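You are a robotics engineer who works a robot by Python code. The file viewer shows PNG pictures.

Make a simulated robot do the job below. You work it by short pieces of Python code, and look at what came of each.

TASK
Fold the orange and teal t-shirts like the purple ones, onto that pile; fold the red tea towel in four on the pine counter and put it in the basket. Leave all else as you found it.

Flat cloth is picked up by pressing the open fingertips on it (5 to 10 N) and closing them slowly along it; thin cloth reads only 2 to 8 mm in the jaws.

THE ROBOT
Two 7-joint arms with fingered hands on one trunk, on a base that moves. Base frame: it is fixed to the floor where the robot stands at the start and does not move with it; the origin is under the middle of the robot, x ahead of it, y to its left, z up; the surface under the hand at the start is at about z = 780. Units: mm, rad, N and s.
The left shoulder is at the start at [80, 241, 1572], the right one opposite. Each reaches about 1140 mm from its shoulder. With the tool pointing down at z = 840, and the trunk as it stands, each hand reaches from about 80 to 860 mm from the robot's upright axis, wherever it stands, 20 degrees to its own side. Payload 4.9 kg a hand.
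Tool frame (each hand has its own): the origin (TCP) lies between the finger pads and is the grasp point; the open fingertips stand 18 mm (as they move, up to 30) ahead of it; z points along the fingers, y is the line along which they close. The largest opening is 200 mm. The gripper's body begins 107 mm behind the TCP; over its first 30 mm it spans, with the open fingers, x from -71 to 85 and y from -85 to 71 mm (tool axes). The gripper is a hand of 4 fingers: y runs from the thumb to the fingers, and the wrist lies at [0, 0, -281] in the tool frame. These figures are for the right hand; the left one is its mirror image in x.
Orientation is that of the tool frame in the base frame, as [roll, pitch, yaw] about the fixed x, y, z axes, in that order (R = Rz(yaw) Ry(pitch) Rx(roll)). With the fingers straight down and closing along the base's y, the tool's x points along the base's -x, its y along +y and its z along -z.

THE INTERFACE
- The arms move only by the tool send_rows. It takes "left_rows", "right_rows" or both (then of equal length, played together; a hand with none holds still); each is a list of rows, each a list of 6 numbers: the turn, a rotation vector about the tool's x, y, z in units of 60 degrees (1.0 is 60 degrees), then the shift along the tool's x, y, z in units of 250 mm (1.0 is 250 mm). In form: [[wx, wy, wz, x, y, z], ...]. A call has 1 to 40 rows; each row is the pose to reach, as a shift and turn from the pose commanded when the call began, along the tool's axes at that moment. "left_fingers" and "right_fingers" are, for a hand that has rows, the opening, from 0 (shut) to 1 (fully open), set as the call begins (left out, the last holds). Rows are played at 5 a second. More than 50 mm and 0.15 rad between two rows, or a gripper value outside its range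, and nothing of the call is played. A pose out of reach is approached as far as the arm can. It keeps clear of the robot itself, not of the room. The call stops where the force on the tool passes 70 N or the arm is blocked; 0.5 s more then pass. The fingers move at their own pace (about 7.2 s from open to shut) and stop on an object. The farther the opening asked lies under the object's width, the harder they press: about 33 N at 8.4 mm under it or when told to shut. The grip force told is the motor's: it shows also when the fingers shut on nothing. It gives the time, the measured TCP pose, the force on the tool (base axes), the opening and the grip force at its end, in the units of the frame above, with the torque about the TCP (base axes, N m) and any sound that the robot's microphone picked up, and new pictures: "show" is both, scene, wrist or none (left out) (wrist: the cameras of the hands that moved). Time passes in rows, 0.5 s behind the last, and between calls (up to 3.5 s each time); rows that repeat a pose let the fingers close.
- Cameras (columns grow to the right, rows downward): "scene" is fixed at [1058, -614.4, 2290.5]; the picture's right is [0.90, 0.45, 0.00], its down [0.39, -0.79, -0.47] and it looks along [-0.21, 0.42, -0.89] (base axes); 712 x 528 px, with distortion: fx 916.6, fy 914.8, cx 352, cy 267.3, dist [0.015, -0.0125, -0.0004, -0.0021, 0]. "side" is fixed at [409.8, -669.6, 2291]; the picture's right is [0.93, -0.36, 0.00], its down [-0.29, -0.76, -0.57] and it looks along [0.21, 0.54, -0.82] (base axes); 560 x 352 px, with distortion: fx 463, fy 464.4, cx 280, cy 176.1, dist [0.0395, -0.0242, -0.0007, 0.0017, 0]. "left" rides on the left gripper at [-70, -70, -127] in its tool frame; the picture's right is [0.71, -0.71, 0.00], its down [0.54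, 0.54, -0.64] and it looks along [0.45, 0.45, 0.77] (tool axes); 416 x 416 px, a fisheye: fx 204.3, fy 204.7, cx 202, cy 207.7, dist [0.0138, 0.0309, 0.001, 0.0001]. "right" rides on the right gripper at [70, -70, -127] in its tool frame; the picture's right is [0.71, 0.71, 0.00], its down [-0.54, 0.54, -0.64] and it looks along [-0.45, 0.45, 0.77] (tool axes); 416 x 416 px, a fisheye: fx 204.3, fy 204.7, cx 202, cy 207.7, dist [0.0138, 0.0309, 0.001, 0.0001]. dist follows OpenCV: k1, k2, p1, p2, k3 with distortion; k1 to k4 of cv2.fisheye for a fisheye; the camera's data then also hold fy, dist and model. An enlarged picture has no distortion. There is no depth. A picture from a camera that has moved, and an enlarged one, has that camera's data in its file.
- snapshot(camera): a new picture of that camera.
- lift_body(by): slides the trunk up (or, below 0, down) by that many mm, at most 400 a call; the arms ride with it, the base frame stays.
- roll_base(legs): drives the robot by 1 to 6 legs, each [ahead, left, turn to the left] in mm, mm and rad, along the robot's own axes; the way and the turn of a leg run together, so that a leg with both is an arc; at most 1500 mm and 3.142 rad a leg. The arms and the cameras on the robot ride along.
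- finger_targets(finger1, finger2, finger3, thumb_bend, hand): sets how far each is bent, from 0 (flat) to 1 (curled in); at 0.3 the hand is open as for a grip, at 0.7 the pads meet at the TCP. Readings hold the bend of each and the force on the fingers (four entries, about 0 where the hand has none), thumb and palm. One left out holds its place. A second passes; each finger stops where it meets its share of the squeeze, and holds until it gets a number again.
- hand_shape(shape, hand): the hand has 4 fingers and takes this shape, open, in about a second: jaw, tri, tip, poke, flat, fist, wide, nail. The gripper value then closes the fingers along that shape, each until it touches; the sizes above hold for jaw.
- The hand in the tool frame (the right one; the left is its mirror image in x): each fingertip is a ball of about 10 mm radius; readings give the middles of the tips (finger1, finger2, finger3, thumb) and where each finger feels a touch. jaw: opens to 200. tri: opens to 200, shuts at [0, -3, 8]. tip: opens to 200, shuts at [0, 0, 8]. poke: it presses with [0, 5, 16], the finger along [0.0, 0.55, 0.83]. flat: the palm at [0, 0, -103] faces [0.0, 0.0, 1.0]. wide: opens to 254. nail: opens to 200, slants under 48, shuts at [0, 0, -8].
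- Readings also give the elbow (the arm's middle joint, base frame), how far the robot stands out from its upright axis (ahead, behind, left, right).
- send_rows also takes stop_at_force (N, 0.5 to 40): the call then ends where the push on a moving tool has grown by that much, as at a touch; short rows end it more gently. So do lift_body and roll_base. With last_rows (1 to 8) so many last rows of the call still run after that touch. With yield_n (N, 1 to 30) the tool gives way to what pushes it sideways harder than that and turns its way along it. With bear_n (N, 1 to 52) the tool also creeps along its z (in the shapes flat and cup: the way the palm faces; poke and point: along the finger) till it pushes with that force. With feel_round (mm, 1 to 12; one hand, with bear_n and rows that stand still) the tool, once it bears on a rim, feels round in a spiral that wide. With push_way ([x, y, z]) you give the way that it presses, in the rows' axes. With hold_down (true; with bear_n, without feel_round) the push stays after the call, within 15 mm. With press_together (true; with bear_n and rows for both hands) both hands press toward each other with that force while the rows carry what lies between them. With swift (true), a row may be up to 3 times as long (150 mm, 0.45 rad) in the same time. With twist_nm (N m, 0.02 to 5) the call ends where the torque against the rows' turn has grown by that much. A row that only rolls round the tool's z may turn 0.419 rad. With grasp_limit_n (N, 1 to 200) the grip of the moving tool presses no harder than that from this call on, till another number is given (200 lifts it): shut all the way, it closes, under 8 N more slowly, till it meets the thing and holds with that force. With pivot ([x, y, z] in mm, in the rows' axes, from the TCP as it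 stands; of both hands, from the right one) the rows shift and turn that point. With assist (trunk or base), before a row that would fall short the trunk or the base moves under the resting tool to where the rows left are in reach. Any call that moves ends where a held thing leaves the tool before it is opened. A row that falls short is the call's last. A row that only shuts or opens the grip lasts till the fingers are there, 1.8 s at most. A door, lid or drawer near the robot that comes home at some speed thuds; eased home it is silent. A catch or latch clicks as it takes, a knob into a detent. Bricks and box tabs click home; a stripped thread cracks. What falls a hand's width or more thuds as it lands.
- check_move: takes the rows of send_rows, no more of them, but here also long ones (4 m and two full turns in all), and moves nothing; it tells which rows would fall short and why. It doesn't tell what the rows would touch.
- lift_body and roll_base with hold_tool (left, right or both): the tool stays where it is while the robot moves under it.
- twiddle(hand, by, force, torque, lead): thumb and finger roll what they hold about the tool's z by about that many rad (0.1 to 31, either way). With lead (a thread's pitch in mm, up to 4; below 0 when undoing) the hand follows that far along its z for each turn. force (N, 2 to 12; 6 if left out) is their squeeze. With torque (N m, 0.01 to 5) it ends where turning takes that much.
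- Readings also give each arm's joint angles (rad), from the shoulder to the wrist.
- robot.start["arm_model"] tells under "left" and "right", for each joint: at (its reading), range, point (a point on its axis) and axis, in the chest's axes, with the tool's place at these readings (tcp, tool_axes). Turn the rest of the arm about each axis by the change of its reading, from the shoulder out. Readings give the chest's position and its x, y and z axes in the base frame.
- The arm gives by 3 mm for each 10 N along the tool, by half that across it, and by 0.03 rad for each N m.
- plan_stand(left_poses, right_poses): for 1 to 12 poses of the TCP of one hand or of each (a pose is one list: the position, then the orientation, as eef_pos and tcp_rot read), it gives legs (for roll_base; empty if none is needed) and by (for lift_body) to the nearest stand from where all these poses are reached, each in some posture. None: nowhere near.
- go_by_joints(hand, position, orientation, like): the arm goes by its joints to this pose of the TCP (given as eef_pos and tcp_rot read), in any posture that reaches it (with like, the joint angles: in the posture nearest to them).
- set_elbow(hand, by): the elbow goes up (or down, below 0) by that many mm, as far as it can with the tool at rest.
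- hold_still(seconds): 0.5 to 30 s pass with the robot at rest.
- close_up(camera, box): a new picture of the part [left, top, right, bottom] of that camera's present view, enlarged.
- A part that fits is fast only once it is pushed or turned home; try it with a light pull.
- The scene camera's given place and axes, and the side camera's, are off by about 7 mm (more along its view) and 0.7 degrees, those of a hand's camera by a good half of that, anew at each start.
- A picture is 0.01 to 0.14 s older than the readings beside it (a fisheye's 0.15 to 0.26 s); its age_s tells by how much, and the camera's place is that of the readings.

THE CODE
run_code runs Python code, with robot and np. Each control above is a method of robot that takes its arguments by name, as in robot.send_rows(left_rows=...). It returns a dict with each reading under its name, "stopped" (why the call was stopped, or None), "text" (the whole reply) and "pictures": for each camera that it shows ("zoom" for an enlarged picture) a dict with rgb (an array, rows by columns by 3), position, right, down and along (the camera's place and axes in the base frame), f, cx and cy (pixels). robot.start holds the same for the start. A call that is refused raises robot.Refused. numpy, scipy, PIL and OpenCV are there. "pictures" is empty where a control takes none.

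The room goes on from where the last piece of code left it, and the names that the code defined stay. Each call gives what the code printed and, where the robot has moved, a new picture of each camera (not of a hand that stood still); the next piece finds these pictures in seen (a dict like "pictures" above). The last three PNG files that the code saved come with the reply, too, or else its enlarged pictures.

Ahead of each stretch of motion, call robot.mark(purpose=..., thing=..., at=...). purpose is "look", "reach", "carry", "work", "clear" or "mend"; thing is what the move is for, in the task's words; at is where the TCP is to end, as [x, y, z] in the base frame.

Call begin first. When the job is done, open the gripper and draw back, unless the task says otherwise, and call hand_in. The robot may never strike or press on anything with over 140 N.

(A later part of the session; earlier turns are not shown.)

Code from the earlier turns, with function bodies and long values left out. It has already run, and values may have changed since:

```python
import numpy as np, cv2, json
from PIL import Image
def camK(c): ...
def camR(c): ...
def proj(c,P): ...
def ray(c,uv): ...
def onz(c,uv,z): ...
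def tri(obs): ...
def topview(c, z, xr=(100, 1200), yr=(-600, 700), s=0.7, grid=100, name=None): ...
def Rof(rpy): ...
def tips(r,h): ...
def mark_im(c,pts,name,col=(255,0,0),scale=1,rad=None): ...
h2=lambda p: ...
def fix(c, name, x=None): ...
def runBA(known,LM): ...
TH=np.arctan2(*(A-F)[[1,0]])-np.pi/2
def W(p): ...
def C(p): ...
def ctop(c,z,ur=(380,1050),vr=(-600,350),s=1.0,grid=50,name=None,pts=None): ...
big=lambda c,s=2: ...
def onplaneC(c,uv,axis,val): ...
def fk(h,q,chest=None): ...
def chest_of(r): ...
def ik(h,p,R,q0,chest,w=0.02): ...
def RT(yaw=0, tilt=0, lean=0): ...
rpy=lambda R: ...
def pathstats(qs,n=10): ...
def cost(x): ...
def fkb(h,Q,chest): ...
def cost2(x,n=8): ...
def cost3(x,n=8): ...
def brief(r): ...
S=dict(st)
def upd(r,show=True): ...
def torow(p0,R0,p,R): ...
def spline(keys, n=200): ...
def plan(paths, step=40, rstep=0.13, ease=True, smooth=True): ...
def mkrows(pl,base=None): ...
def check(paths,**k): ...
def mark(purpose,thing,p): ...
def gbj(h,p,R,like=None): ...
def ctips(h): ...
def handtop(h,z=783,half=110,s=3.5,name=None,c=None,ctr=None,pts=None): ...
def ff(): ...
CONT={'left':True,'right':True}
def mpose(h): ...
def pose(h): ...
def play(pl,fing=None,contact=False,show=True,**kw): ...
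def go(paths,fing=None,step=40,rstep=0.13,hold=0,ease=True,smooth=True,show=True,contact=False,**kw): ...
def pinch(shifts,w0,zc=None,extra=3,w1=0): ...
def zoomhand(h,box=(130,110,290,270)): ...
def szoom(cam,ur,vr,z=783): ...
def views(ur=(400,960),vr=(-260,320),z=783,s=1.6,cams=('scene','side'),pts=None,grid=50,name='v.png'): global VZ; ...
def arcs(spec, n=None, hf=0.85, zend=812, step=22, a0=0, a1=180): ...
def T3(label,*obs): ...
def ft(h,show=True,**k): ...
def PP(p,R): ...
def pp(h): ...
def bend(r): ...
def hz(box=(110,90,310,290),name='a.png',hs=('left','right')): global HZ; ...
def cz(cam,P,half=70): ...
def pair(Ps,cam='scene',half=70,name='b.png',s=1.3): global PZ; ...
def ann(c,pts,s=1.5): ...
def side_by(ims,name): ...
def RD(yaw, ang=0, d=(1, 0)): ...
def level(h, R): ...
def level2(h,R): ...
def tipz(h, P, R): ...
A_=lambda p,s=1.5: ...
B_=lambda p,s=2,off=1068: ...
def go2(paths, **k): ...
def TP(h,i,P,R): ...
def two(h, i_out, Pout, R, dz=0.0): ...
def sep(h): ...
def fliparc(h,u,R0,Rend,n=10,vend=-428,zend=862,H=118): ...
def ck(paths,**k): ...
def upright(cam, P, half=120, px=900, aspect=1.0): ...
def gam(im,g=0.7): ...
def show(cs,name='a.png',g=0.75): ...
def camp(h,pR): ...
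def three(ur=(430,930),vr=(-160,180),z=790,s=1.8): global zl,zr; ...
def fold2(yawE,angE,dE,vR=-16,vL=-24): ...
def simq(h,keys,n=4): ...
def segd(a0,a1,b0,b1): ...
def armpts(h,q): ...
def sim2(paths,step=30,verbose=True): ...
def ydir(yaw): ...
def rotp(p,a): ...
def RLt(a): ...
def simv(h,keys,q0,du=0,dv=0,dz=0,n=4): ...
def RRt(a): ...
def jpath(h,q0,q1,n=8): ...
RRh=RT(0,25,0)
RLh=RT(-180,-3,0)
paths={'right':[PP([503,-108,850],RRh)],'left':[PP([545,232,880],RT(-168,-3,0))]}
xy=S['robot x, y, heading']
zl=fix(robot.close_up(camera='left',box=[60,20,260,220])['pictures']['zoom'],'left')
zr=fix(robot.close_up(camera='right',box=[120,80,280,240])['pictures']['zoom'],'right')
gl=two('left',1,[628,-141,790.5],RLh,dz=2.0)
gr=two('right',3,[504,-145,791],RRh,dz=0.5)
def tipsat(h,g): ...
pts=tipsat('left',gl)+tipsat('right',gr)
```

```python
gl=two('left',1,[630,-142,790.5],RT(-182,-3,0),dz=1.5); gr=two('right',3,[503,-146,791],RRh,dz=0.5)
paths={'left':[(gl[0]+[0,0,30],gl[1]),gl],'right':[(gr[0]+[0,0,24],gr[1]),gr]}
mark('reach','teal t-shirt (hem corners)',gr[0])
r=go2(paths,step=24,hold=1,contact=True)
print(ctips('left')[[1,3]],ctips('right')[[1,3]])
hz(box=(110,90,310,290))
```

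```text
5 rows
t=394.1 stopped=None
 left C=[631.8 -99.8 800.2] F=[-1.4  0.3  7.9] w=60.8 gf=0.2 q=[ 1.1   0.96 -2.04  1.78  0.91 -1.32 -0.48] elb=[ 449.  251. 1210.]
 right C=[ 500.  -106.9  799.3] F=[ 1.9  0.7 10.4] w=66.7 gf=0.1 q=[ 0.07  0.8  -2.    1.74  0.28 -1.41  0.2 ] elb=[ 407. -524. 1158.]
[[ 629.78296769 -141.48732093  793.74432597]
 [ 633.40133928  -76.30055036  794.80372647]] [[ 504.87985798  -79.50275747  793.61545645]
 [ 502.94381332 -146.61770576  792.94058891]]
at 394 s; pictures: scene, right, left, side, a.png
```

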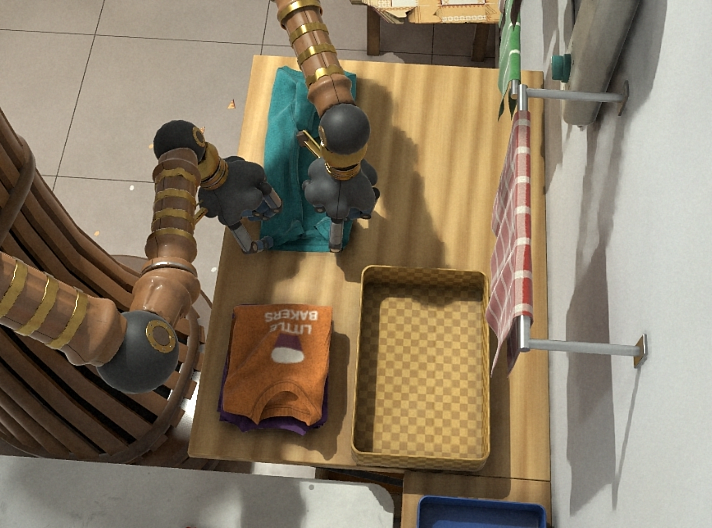

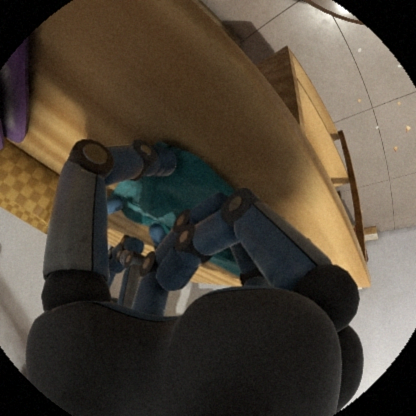

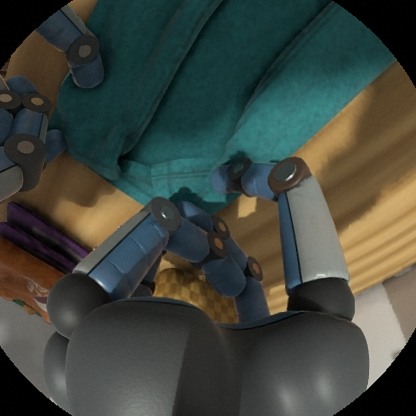

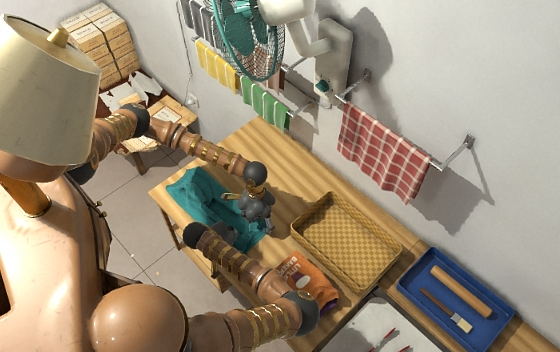

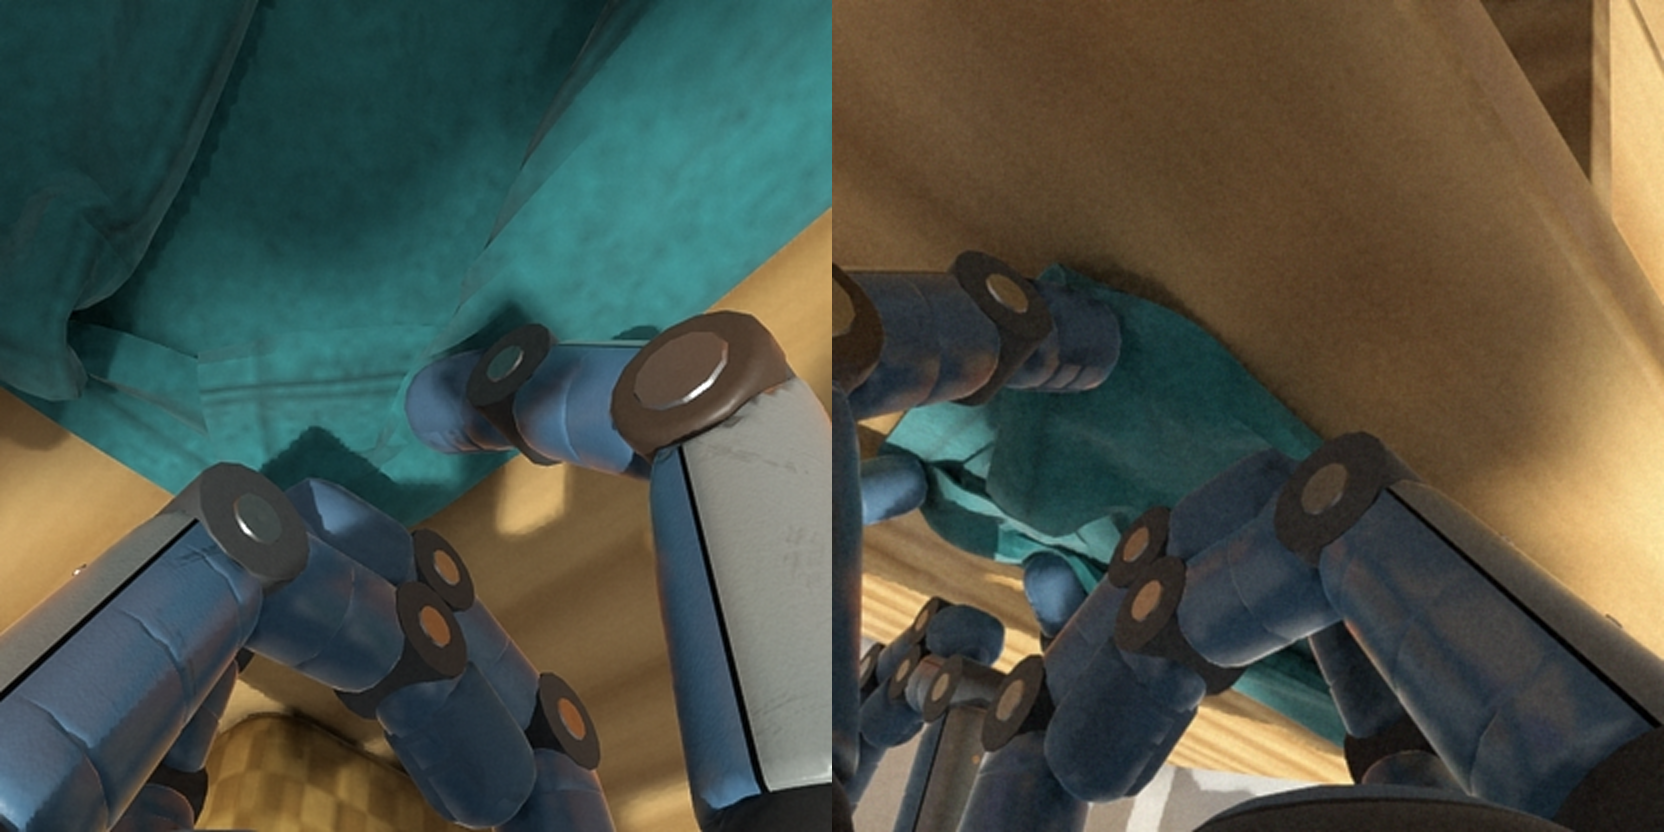

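```python
mark('work','teal t-shirt (pinch hem corners)',gr[0])
ft('right',finger2=0.72,thumb_bend=0.76)
ft('left',finger2=0.76,thumb_bend=0.72)
upd(robot.hold_still(seconds=0.5),False)
print(sep('left'),sep('right'))
if min(sep('left'),sep('right'))>16.5:
    paths={'left':[PP([630,-112,830],RT(-181,-3,0)),PP([627,-140,870],RT(-180,0,-5))],'right':[PP([502,-114,830],RRh),PP([498,-142,870],RT(0,27,-5))]}
    mark('carry','teal t-shirt (hem onto the pile)',[560,-450,885])
    r=go(paths,step=24,hold=1)
    print(sep('left'),sep('right'))
U1=upright('scene',[560,-90,830],half=130,px=900,aspect=1.0)
U2=upright('side',[560,-90,830],half=130,px=900,aspect=1.0)
show([U1,U2],'b.png',0.65)
hz(box=(90,50,310,270))
```

```text
t 395.4 right [[-26.8, 0.2, -61.8], [-0.2, 10.3, 6.8], [16.2, 0.3, -31.2], [0.1, -11.1, 9.9]] [1.0, 0.7, 0.88, 0.74] [0.0, 0.1, 0.0, 0.1, 3.5, 0.0] gf 1.5 w 62.0 F [ 0.2 -3.5 16.7] z 802.1
t 396.7 left [[27.6, -0.1, -62.6], [-0.2, 19.6, 8.7], [-15.7, 0.3, -32.7], [0.0, -4.8, 3.5]] [1.0, 0.66, 0.89, 0.71] [0.1, 0.0, 0.0, 0.1, 0.0, 0.1] gf 0.0 w 57.0 F [-2.3 -4.   8.7] z 800.2
22.9 19.8
5 rows
t=398.8 stopped=None
 left C=[ 626.9 -139.5  878.6] F=[-0.6 -2.   0.8] w=59.5 gf=0.1 q=[ 1.1   1.   -1.98  1.97  0.91 -1.4  -0.34] elb=[ 457.  257. 1225.]
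 right C=[ 494.5 -141.5  877.2] F=[ 2.1 -0.9  1.3] w=62.3 gf=0.1 q=[ 0.06  0.86 -1.95  1.9   0.34 -1.71  0.23] elb=[ 426. -525. 1179.]
21.0 19.4
at 400 s; pictures: scene, right, left, side, b.png, a.png
```

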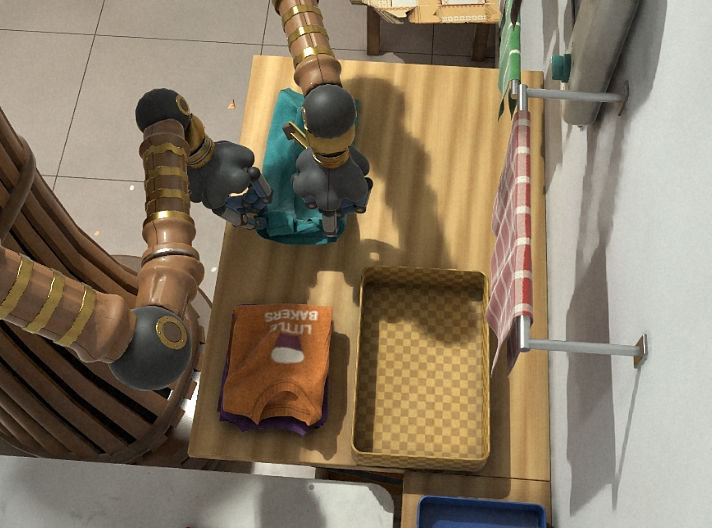

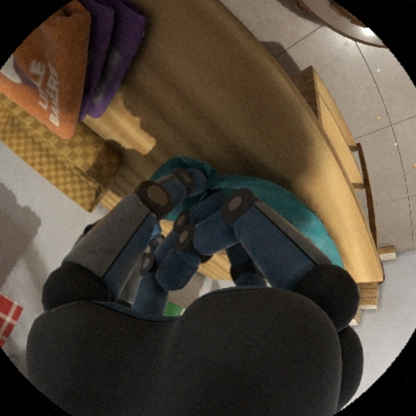

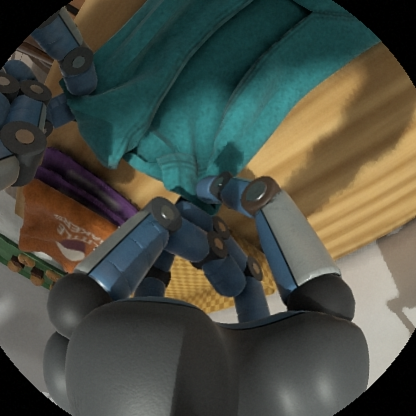

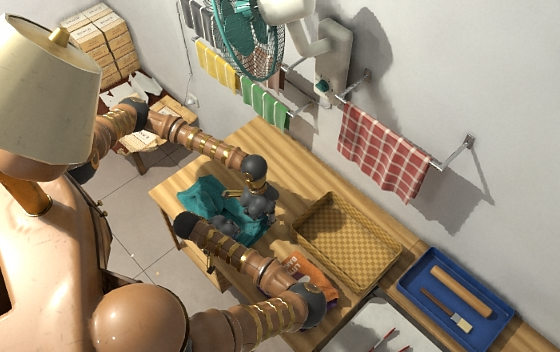

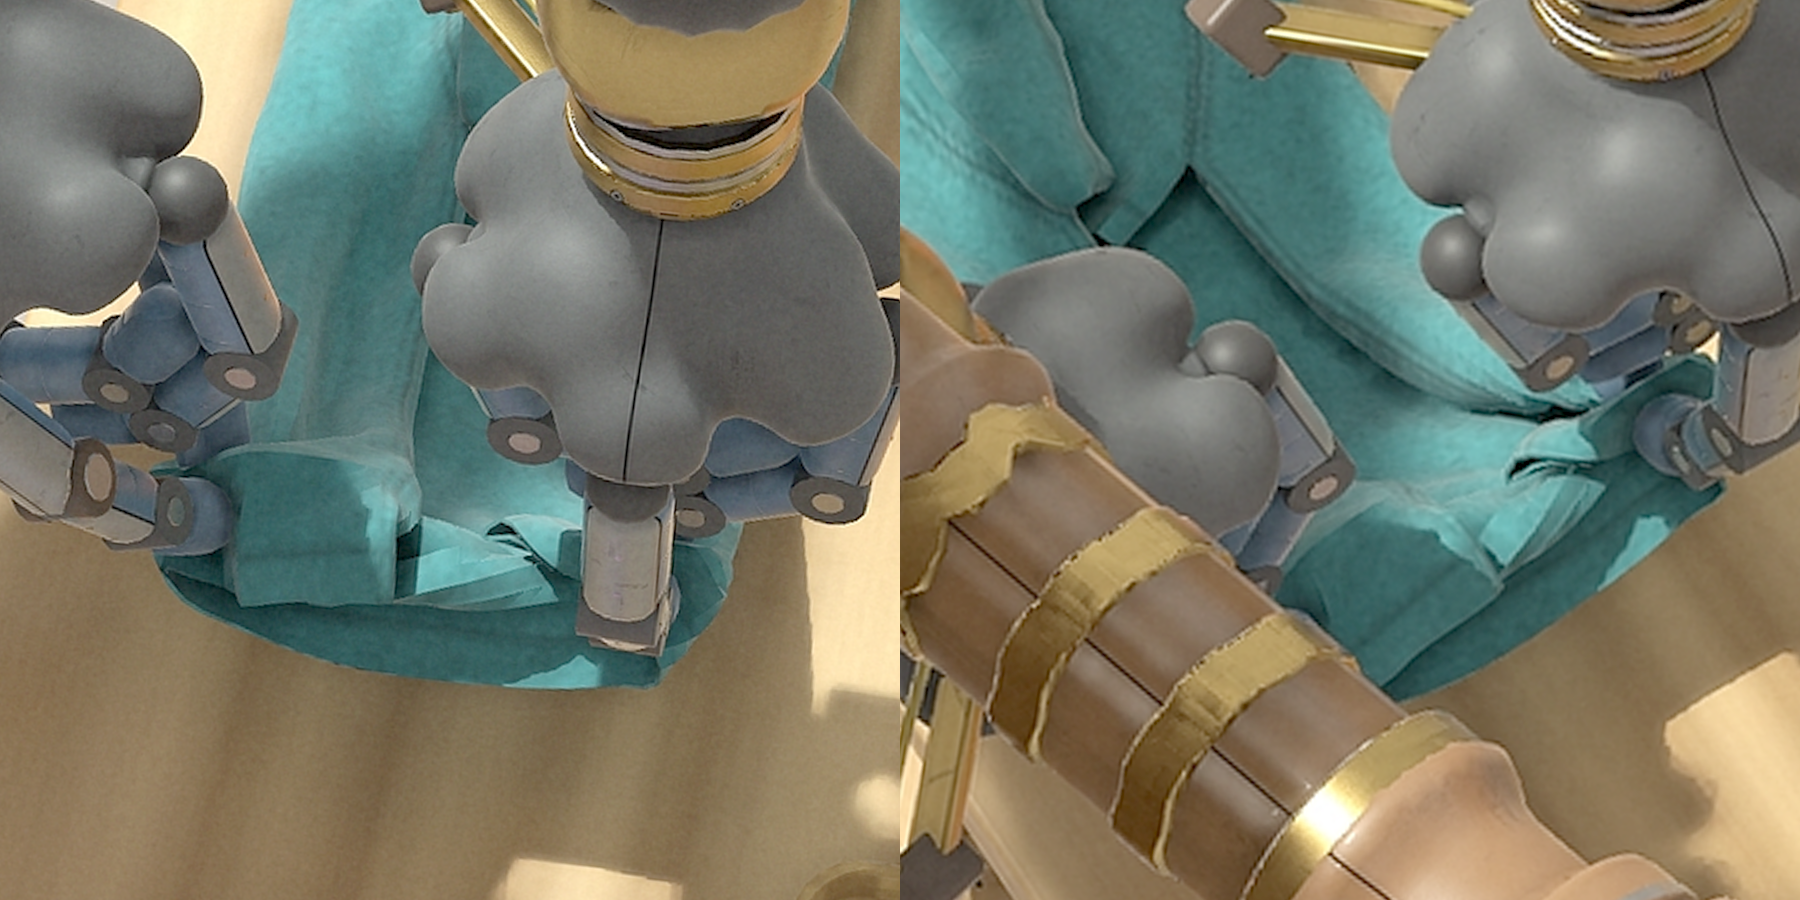

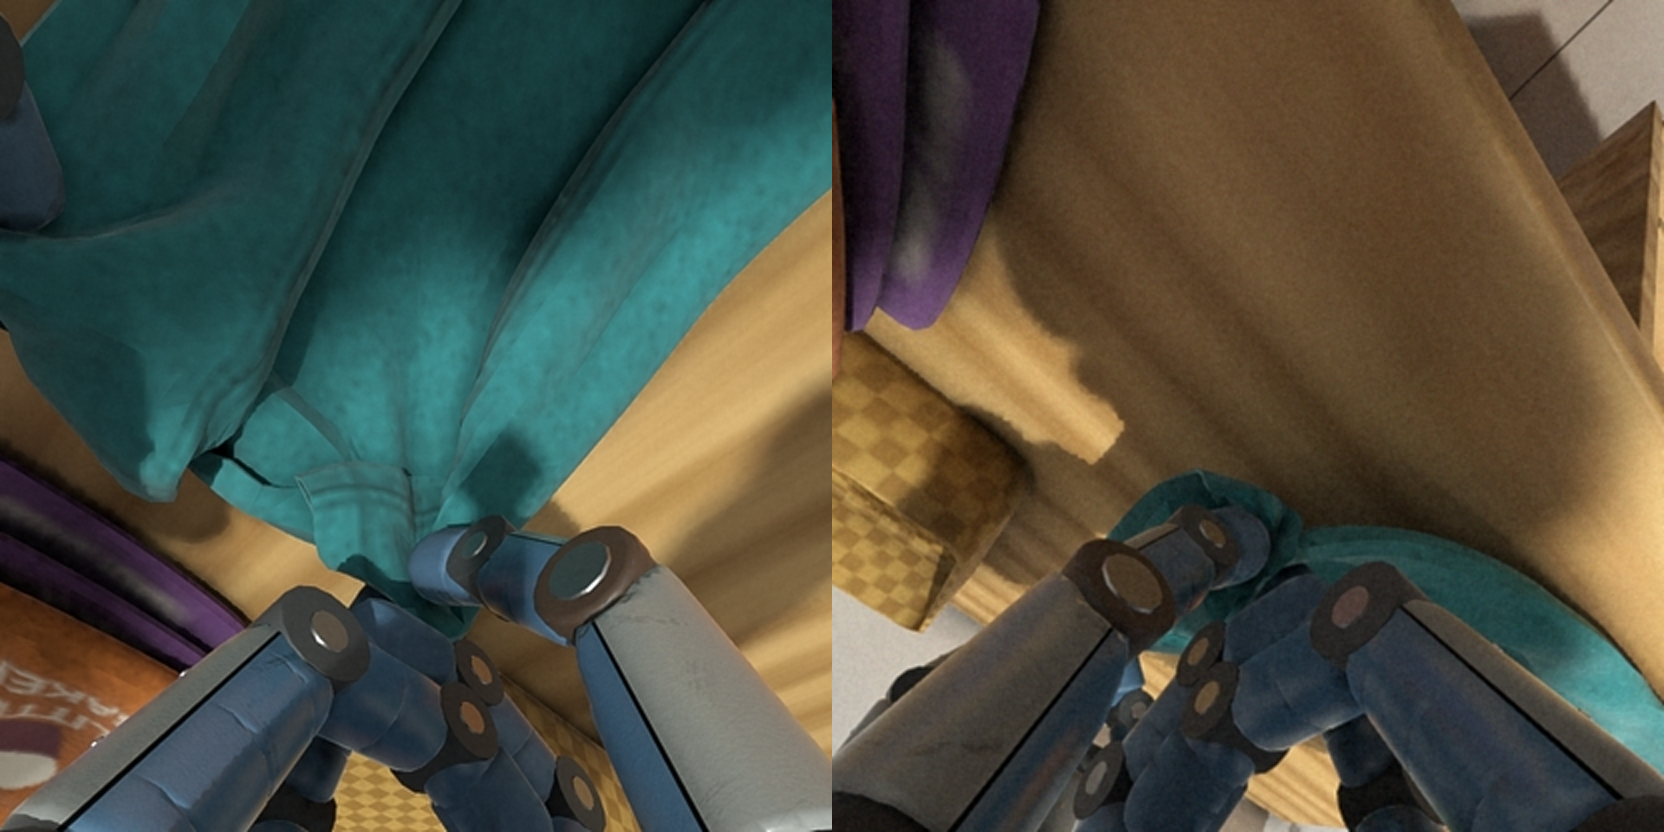

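```python
U1=upright('scene',[556,-400,850],half=140,px=900,aspect=1.0)
U2=upright('right',[556,-380,850],half=140,px=900,aspect=1.0)
U3=upright('left',[556,-380,850],half=140,px=900,aspect=1.0)
Image.fromarray(np.hstack([cv2.resize(gam(c['rgb'],0.7),(660,660),interpolation=cv2.INTER_AREA) for c in(U1,U2,U3)])).save('a.png')
def hem(v,z,lean): return {'left':PP([621,v,z],RT(-180,2,lean)),'right':PP([492,v,z],RT(0,28,lean))}
ks=[hem(-200,915,-10),hem(-300,942,-18),hem(-385,945,-26),hem(-416,915,-30),hem(-425,886,-31)]
paths={h:[k[h] for k in ks] for h in('left','right')}
print(ck(paths,step=26)); sim2(paths,step=40)
```

```text
13 rows: every row is in reach
0 [[241, 234], [253, 180]] {'left': ([2.0, 0.9, -1.4, -0.3], np.float64(0.0), [461, 252, 1224]), 'right': ([1.9, 0.4, -1.8, 0.2], np.float64(0.0), [429, -536, 1186])}
2 [[240, 232], [247, 178]] {'left': ([2.0, 0.9, -1.4, -0.3], np.float64(0.0), [474, 226, 1215]), 'right': ([2.1, 0.4, -1.9, 0.2], np.float64(0.0), [434, -572, 1201])}
4 [[239, 231], [244, 177]] {'left': ([2.0, 0.9, -1.3, -0.2], np.float64(0.0), [491, 179, 1197]), 'right': ([2.2, 0.4, -2.0, 0.2], np.float64(0.0), [430, -626, 1221])}
6 [[232, 227], [236, 174]] {'left': ([1.9, 0.9, -1.2, -0.2], np.float64(0.0), [494, 134, 1176]), 'right': ([2.2, 0.5, -2.0, 0.3], np.float64(0.0), [441, -661, 1261])}
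8 [[226, 223], [233, 172]] {'left': ([1.8, 0.9, -1.1, -0.3], np.float64(0.0), [475, 115, 1150]), 'right': ([2.1, 0.5, -1.9, 0.3], np.float64(0.0), [431, -662, 1246])}
at 403 s; pictures: scene, side, a.png
```

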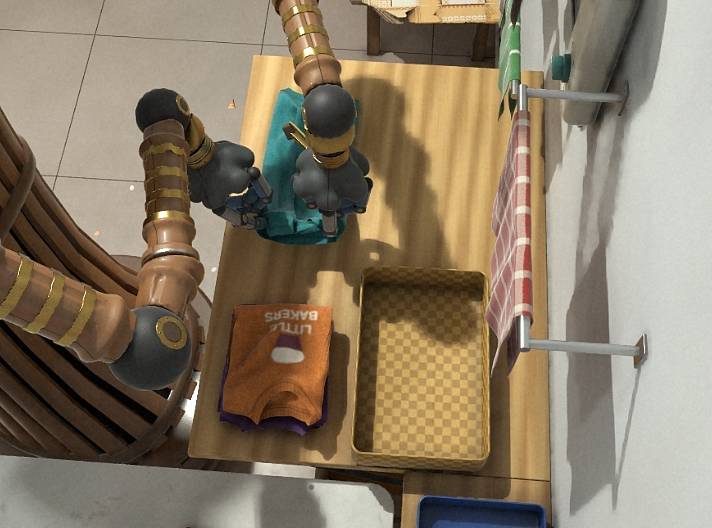

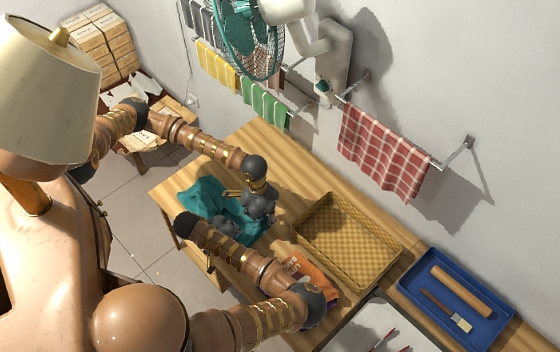

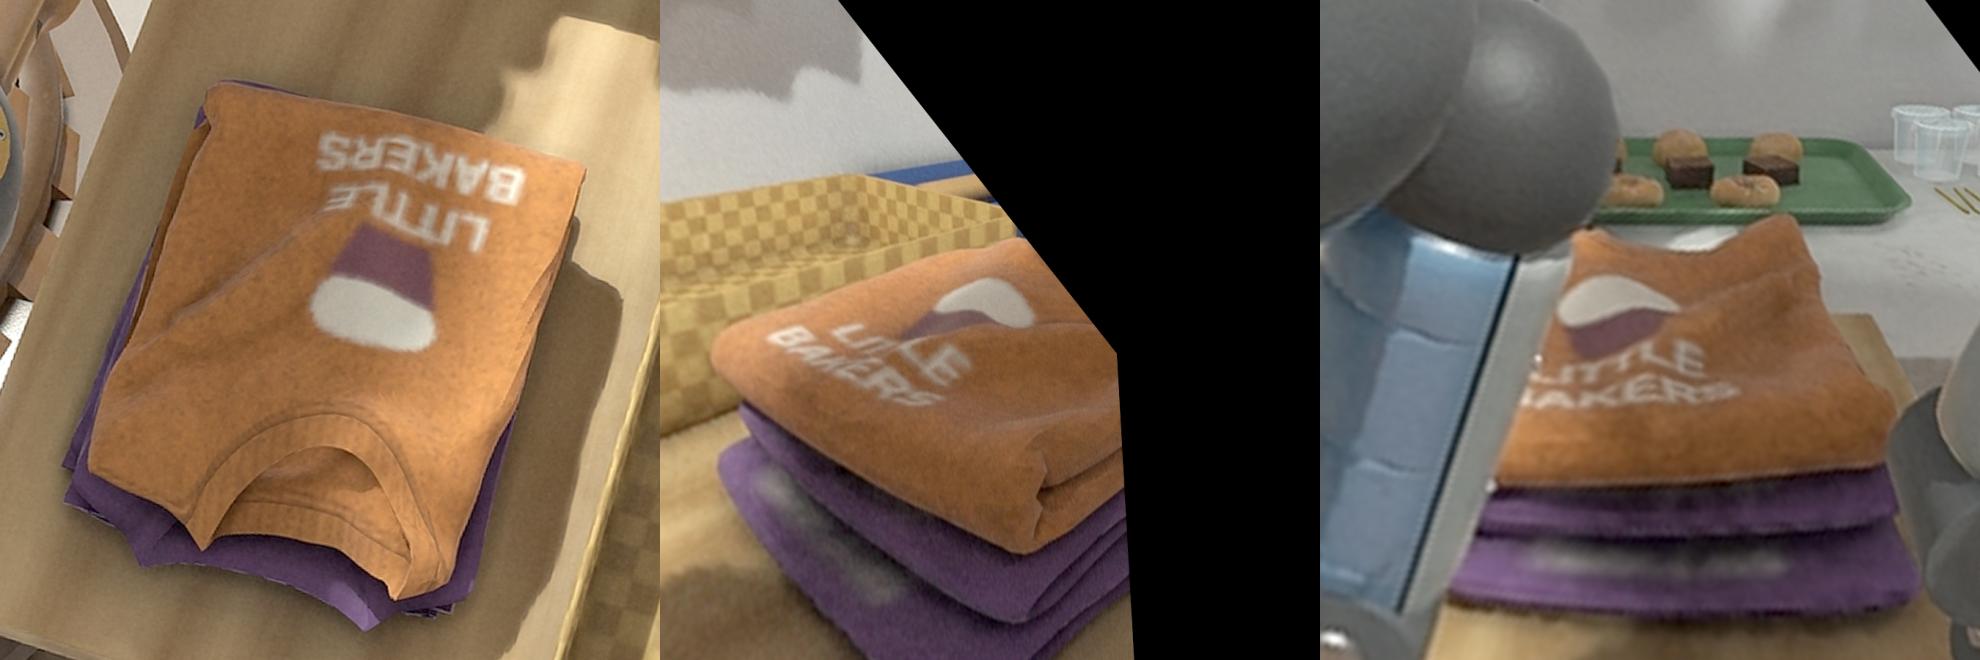

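```python
k=900/660
def P_(x,y,i): return ((x-660*i)*k,y*k)
T3('cake top',(U1,P_(372,345,0)),(U2,P_(985,281,1)),(U3,P_(1612,277,2)))
T3('cake near corner',(U1,P_(312,300,0)),(U2,P_(1033,318,1)),(U3,P_(1678,308,2)))
T3('S of bakers',(U1,P_(332,150,0)),(U2,P_(925,397,1)),(U3,P_(1722,390,2)))
T3('neck near',(U1,P_(204,548,0)),(U3,P_(1785,215,2)))
T3('neck far',(U1,P_(398,598,0)),(U3,P_(1585,227,2)))
```

```text
cake top [ 576.1 -402.9  862.5] [2.8 4.8 4. ]
cake near corner [ 544.1 -392.1  855.3] [1.2 1.2 0.5]
S of bakers [ 529.9 -321.9  852.6] [1.7 1.7 1. ]
neck near [ 509.5 -506.7  857.2] [27.9 27.9]
neck far [ 606.4 -506.7  852.8] [13.3 13.3]
at 403 s; pictures: none, as the robot has not moved
```

```python
ks=[hem(-200,918,-10),hem(-300,946,-18),hem(-385,950,-26),hem(-416,922,-30),hem(-426,893,-31)]
paths={h:[k[h] for k in ks] for h in('left','right')}
mark('carry','teal t-shirt (hem onto the pile)',paths['right'][-1][0])
r=go(paths,step=24,hold=1)
print(sep('left'),sep('right'))
U1=upright('scene',[556,-330,850],half=220,px=900,aspect=0.9)
U2=upright('side',[556,-300,850],half=200,px=900,aspect=1.1)
show([U1,U2],'b.png',0.65)
hz(box=(70,30,330,290))
```

```text
15 rows
t=406.1 stopped=None
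 left C=[ 621.  -422.6  900.6] F=[-2.9 -1.8  1.3] w=59.5 gf=0.1 q=[ 0.75  0.74 -1.73  1.8   0.86 -1.1  -0.3 ] elb=[ 474.  115. 1148.]
 right C=[ 488.6 -423.4  899.6] F=[-0.9 -0.9  3.3] w=62.6 gf=0.1 q=[ 0.24  1.23 -2.35  2.11  0.63 -1.85  0.55] elb=[ 483. -628. 1306.]
21.0 21.8
at 407 s; pictures: scene, right, left, side, b.png, a.png
```

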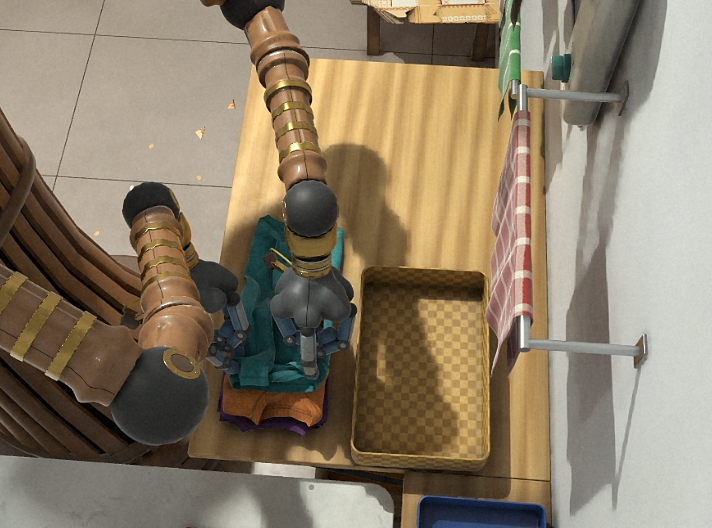

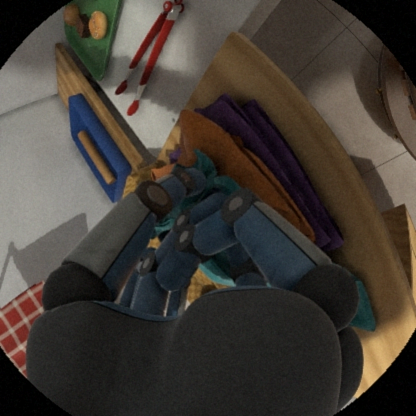

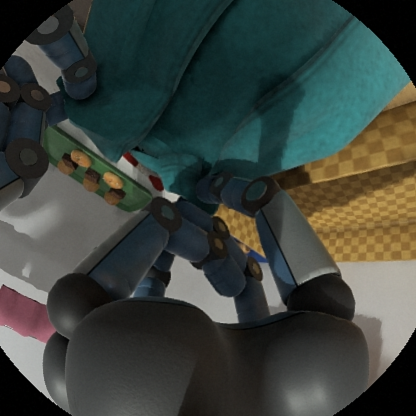

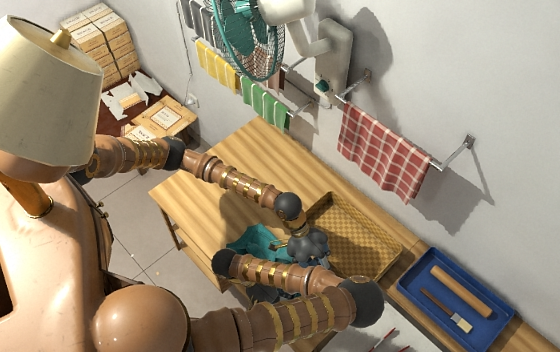

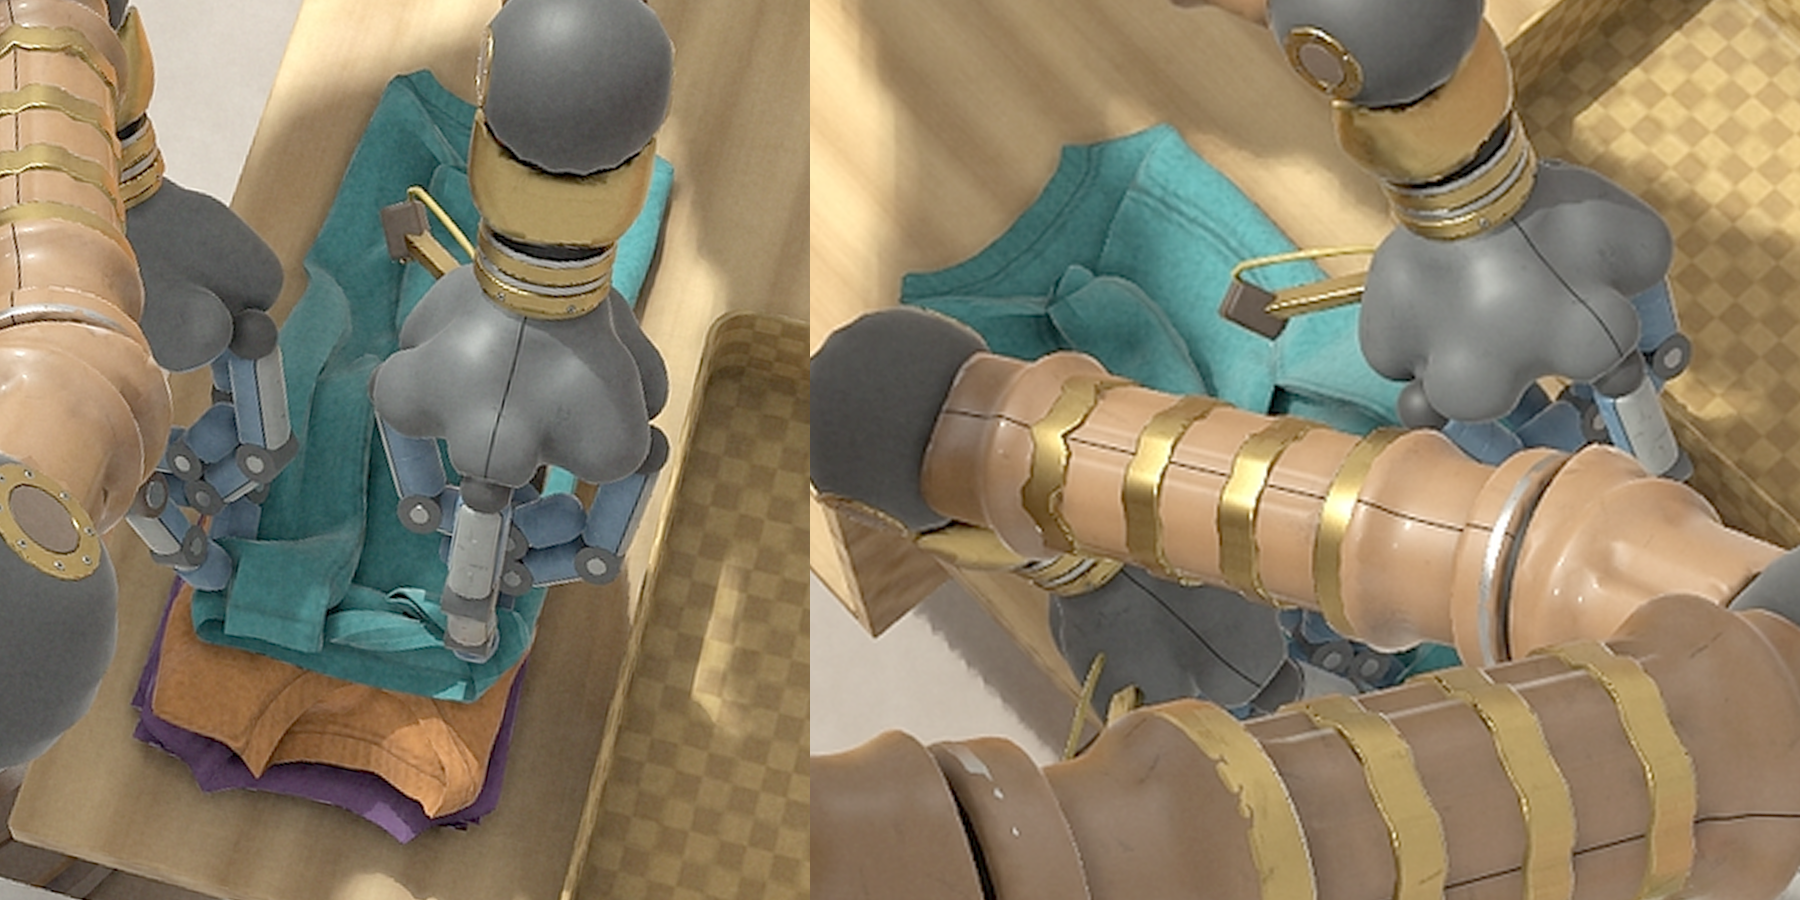

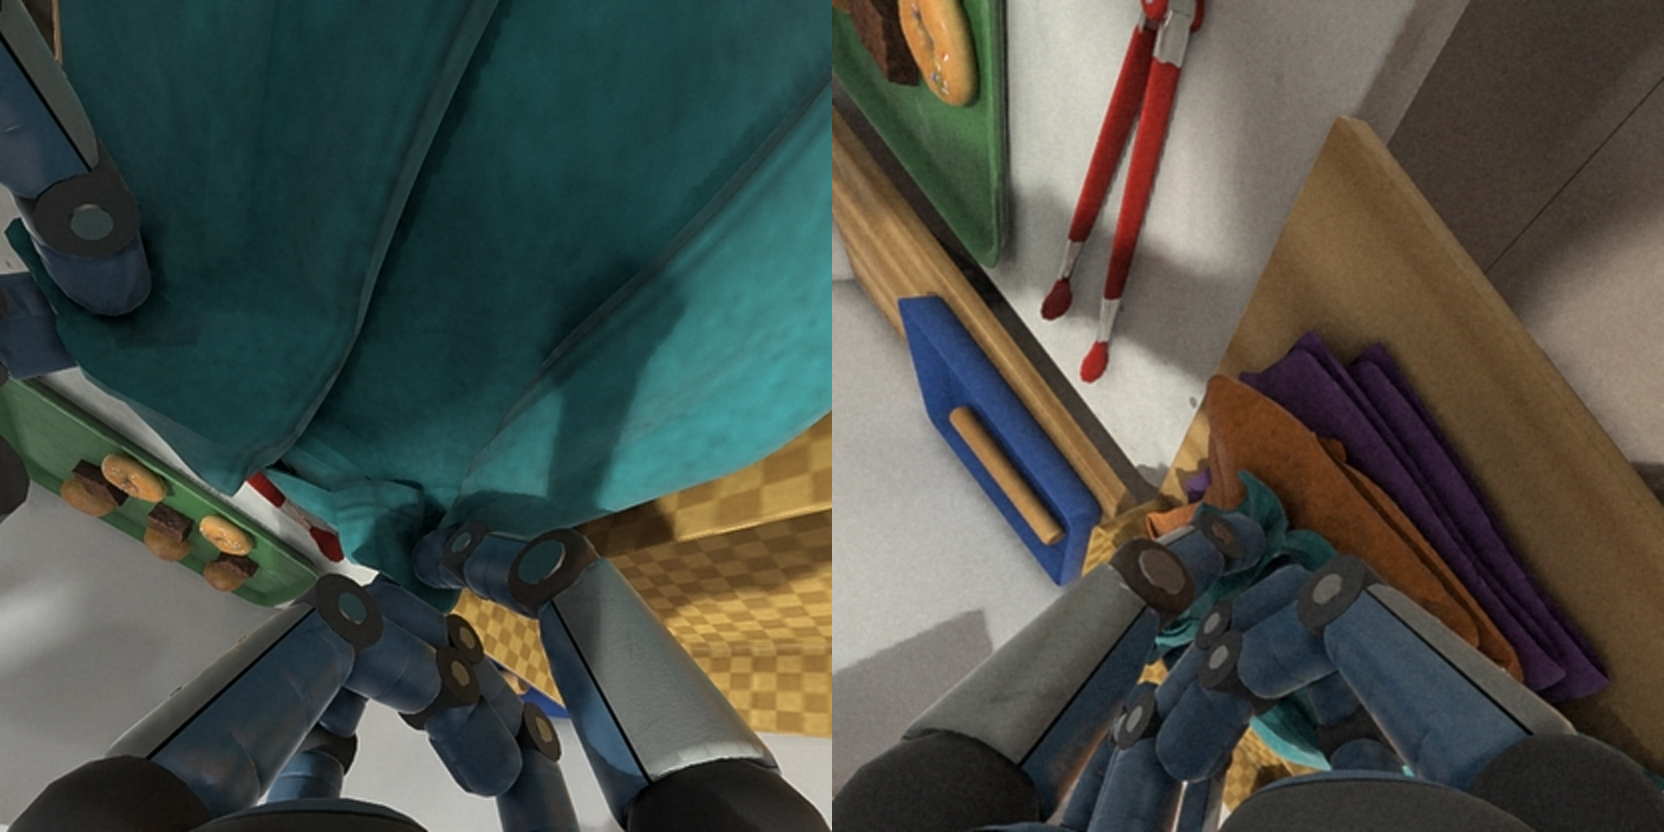

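```python
for nm,uv in [('neck far',(1060-810,147)),('sh far',(1165-810,127)),('neck near',(903-810,276)),('sh near',(900-810,300))]:
    print(nm,np.round(C(onz(U2,uv,786))))
print('scene neck near',np.round(C(onz(U1,(428,70),786))),np.round(C(onz(U1,(395,78),790))))
for nm,uv in [('hem near',(197,635)),('hem far',(470,700)),('hem mid',(330,672))]: print(nm,np.round(C(onz(U1,uv,868))))
print(ctips('left')[[1,3]],ctips('right')[[1,3]])
```

```text
neck far [596. -81. 786.]
sh far [ 640. -107.  786.]
neck near [495. -84. 786.]
sh near [486. -92. 786.]
scene neck near [497. -82. 786.] [482. -94. 790.]
hem near [ 491. -457.  868.]
hem far [ 623. -453.  868.]
hem mid [ 556. -457.  868.]
[[ 621.04673268 -437.32610877  900.60077799]
 [ 620.71309933 -418.34183044  891.58990317]] [[ 495.18494523 -416.81116292  888.55491126]
 [ 490.36634911 -436.91318242  895.60260191]]
at 407 s; pictures: none, as the robot has not moved
```

```python
mark('work','teal t-shirt (lay hem flat)',[556,-490,900])
ks=[hem(-426,886,-31)]
r=go({h:[k[h] for k in ks] for h in('left','right')},step=10,show=False)
ft('left',finger2=bend(40),thumb_bend=0.70)
ft('right',finger2=0.70,thumb_bend=bend(44))
ks=[hem(-448,886,-31),hem(-475,889,-31),hem(-497,900,-30),hem(-495,935,-25)]
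r=go2({h:[k[h] for k in ks] for h in('left','right')},step=18,hold=1)
U1=upright('scene',[556,-380,860],half=170,px=900,aspect=0.9)
zl=fix(robot.close_up(camera='left',box=[30,0,330,300])['pictures']['zoom'],'left')
Image.fromarray(np.hstack([gam(U1['rgb'],0.65),gam(cv2.resize(zl['rgb'],(900,900),interpolation=cv2.INTER_CUBIC),0.65)])).save('a.png')
```

```text
t 409.2 left [[27.6, -0.1, -62.6], [0.4, 38.7, 8.7], [-15.7, 0.3, -32.7], [0.3, -6.9, 5.1]] [1.0, 0.58, 0.89, 0.71] [0.1, 0.0, 0.1, 0.1, 0.0, 0.0] gf 0.0 w 58.6 F [-0.6 -1.4  1.3] z 893.2
t 410.4 right [[-26.8, 0.2, -61.8], [-0.2, 10.2, 9.4], [16.2, 0.3, -31.2], [0.4, -52.1, 16.4]] [1.0, 0.7, 0.88, 0.3] [0.1, 0.0, 0.0, 0.0, 0.1, 0.0] gf 0.0 w 82.8 F [ 2.1 -1.   2.5] z 891.6
8 rows
t=413.2 stopped=None
 left C=[ 620.4 -490.9  942. ] F=[-1.  -0.8  1.2] w=58.6 gf=0.1 q=[ 0.45  0.83 -1.57  1.74  0.85 -1.25 -0.13] elb=[ 526.   36. 1178.]
 right C=[ 489.4 -491.2  941.2] F=[ 0.3 -2.1  2.1] w=88.3 gf=0.1 q=[ 0.44  1.41 -2.43  2.31  0.55 -1.7   0.51] elb=[ 465. -714. 1378.]
at 413 s; pictures: scene, right, left, side, a.png
```

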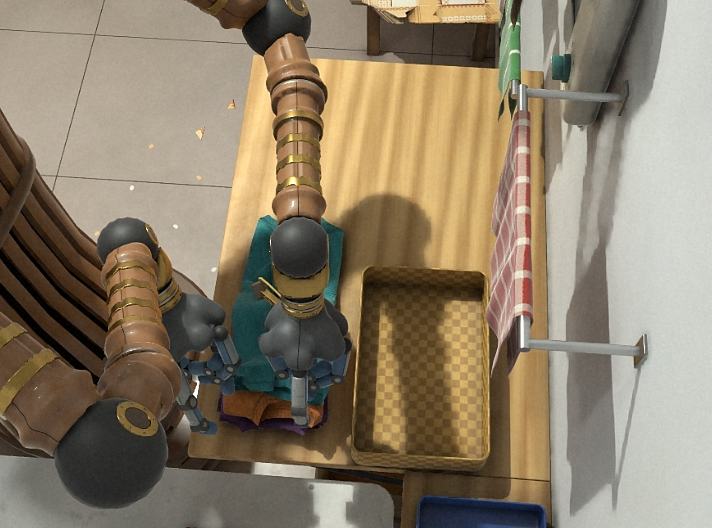

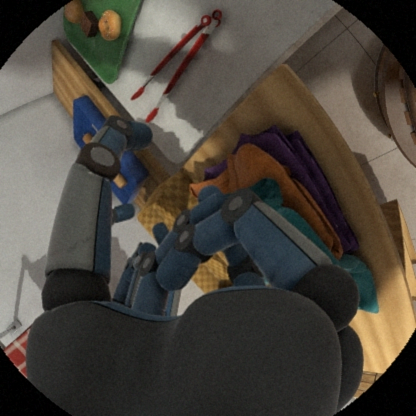

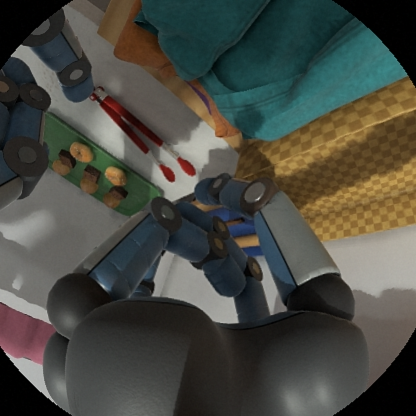

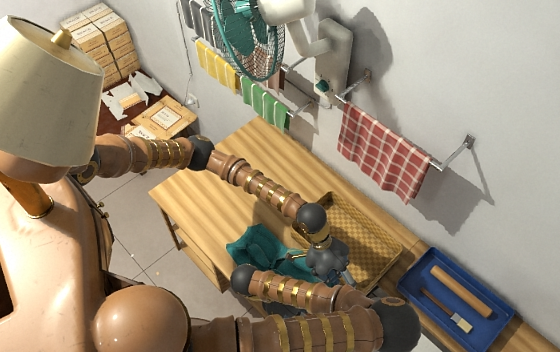

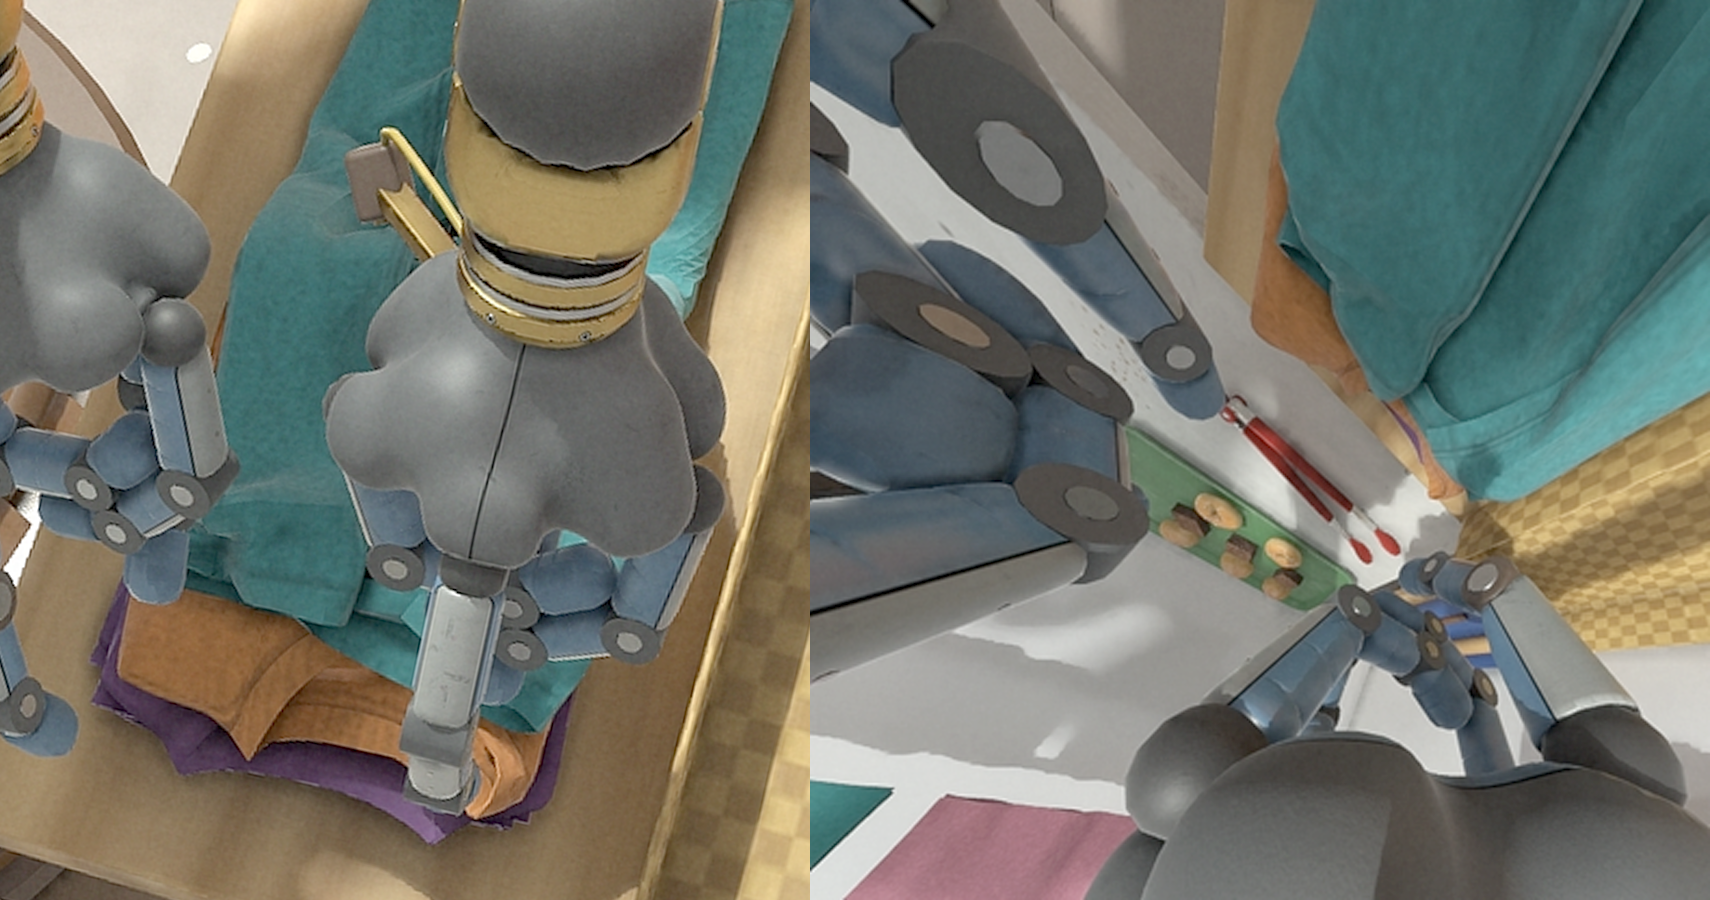

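```python
mark('reach','teal t-shirt (shoulders)',[556,-135,800])
RLs=RT(-180,-3,0); RRs=RT(0,25,0)
paths={'left':[PP([621,-420,955],RT(-180,0,-20)),PP([622,-240,930],RT(-180,-2,-6)),PP([622,-140,868],RLs)],
       'right':[PP([492,-420,955],RT(0,27,-20)),PP([493,-240,930],RT(0,26,-6)),PP([494,-136,868],RRs)]}
r=go2(paths,step=40)
ft('right',show=False,finger2=bend(40),thumb_bend=bend(30))
ft('left',show=False,finger2=bend(26),thumb_bend=bend(44))
print(S['right_fingertips'],S['left_fingertips'])
U1=upright('scene',[556,-400,860],half=150,px=900,aspect=0.9)
U2=upright('right',[556,-400,860],half=130,px=900,aspect=1.2)
show([U1,U2],'b.png',0.65)
zl=fix(robot.close_up(camera='left',box=[60,20,280,240])['pictures']['zoom'],'left')
zr=fix(robot.close_up(camera='right',box=[130,80,310,260])['pictures']['zoom'],'right')
gl=two('left',3,[622,-108,790.5],RLs,dz=1.5); gr=two('right',1,[494,-103,790.5],RRs,dz=1.0)
pts=tipsat('left',gl)+tipsat('right',gr); print(np.round(pts))
Image.fromarray(np.hstack([gam(ctop(c,787,ur=(450,670),vr=(-220,-50),s=3.8,grid=20,pts=pts),0.55) for c in(zl,zr,szoom('side',(450,670),(-220,-50),787))])).save('a.png')
```

```text
10 rows
t=416.4 stopped=None
 left C=[ 621.7 -139.5  875.8] F=[ 0.1 -2.9  0.3] w=58.6 gf=0.0 q=[ 1.03  0.97 -1.94  1.93  0.93 -1.51 -0.33] elb=[ 470.  237. 1218.]
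 right C=[ 491.4 -135.7  877.7] F=[0.8 0.2 1.2] w=88.7 gf=0.0 q=[-0.02  1.11 -2.1   1.94  0.53 -1.49  0.47] elb=[ 490. -512. 1265.]
[[-26.8, 0.2, -61.8], [0.3, 41.9, 7.9], [16.2, 0.3, -31.2], [-0.2, -44.1, 13.1]] [[27.6, -0.1, -62.6], [0.0, 27.6, 8.2], [-15.7, 0.3, -32.7], [-0.6, -41.4, 6.0]]
[[ 623. -177.  792.]
 [ 622. -108.  790.]
 [ 494. -103.  790.]
 [ 494. -189.  791.]]
at 419 s; pictures: scene, right, left, side, b.png, a.png
```

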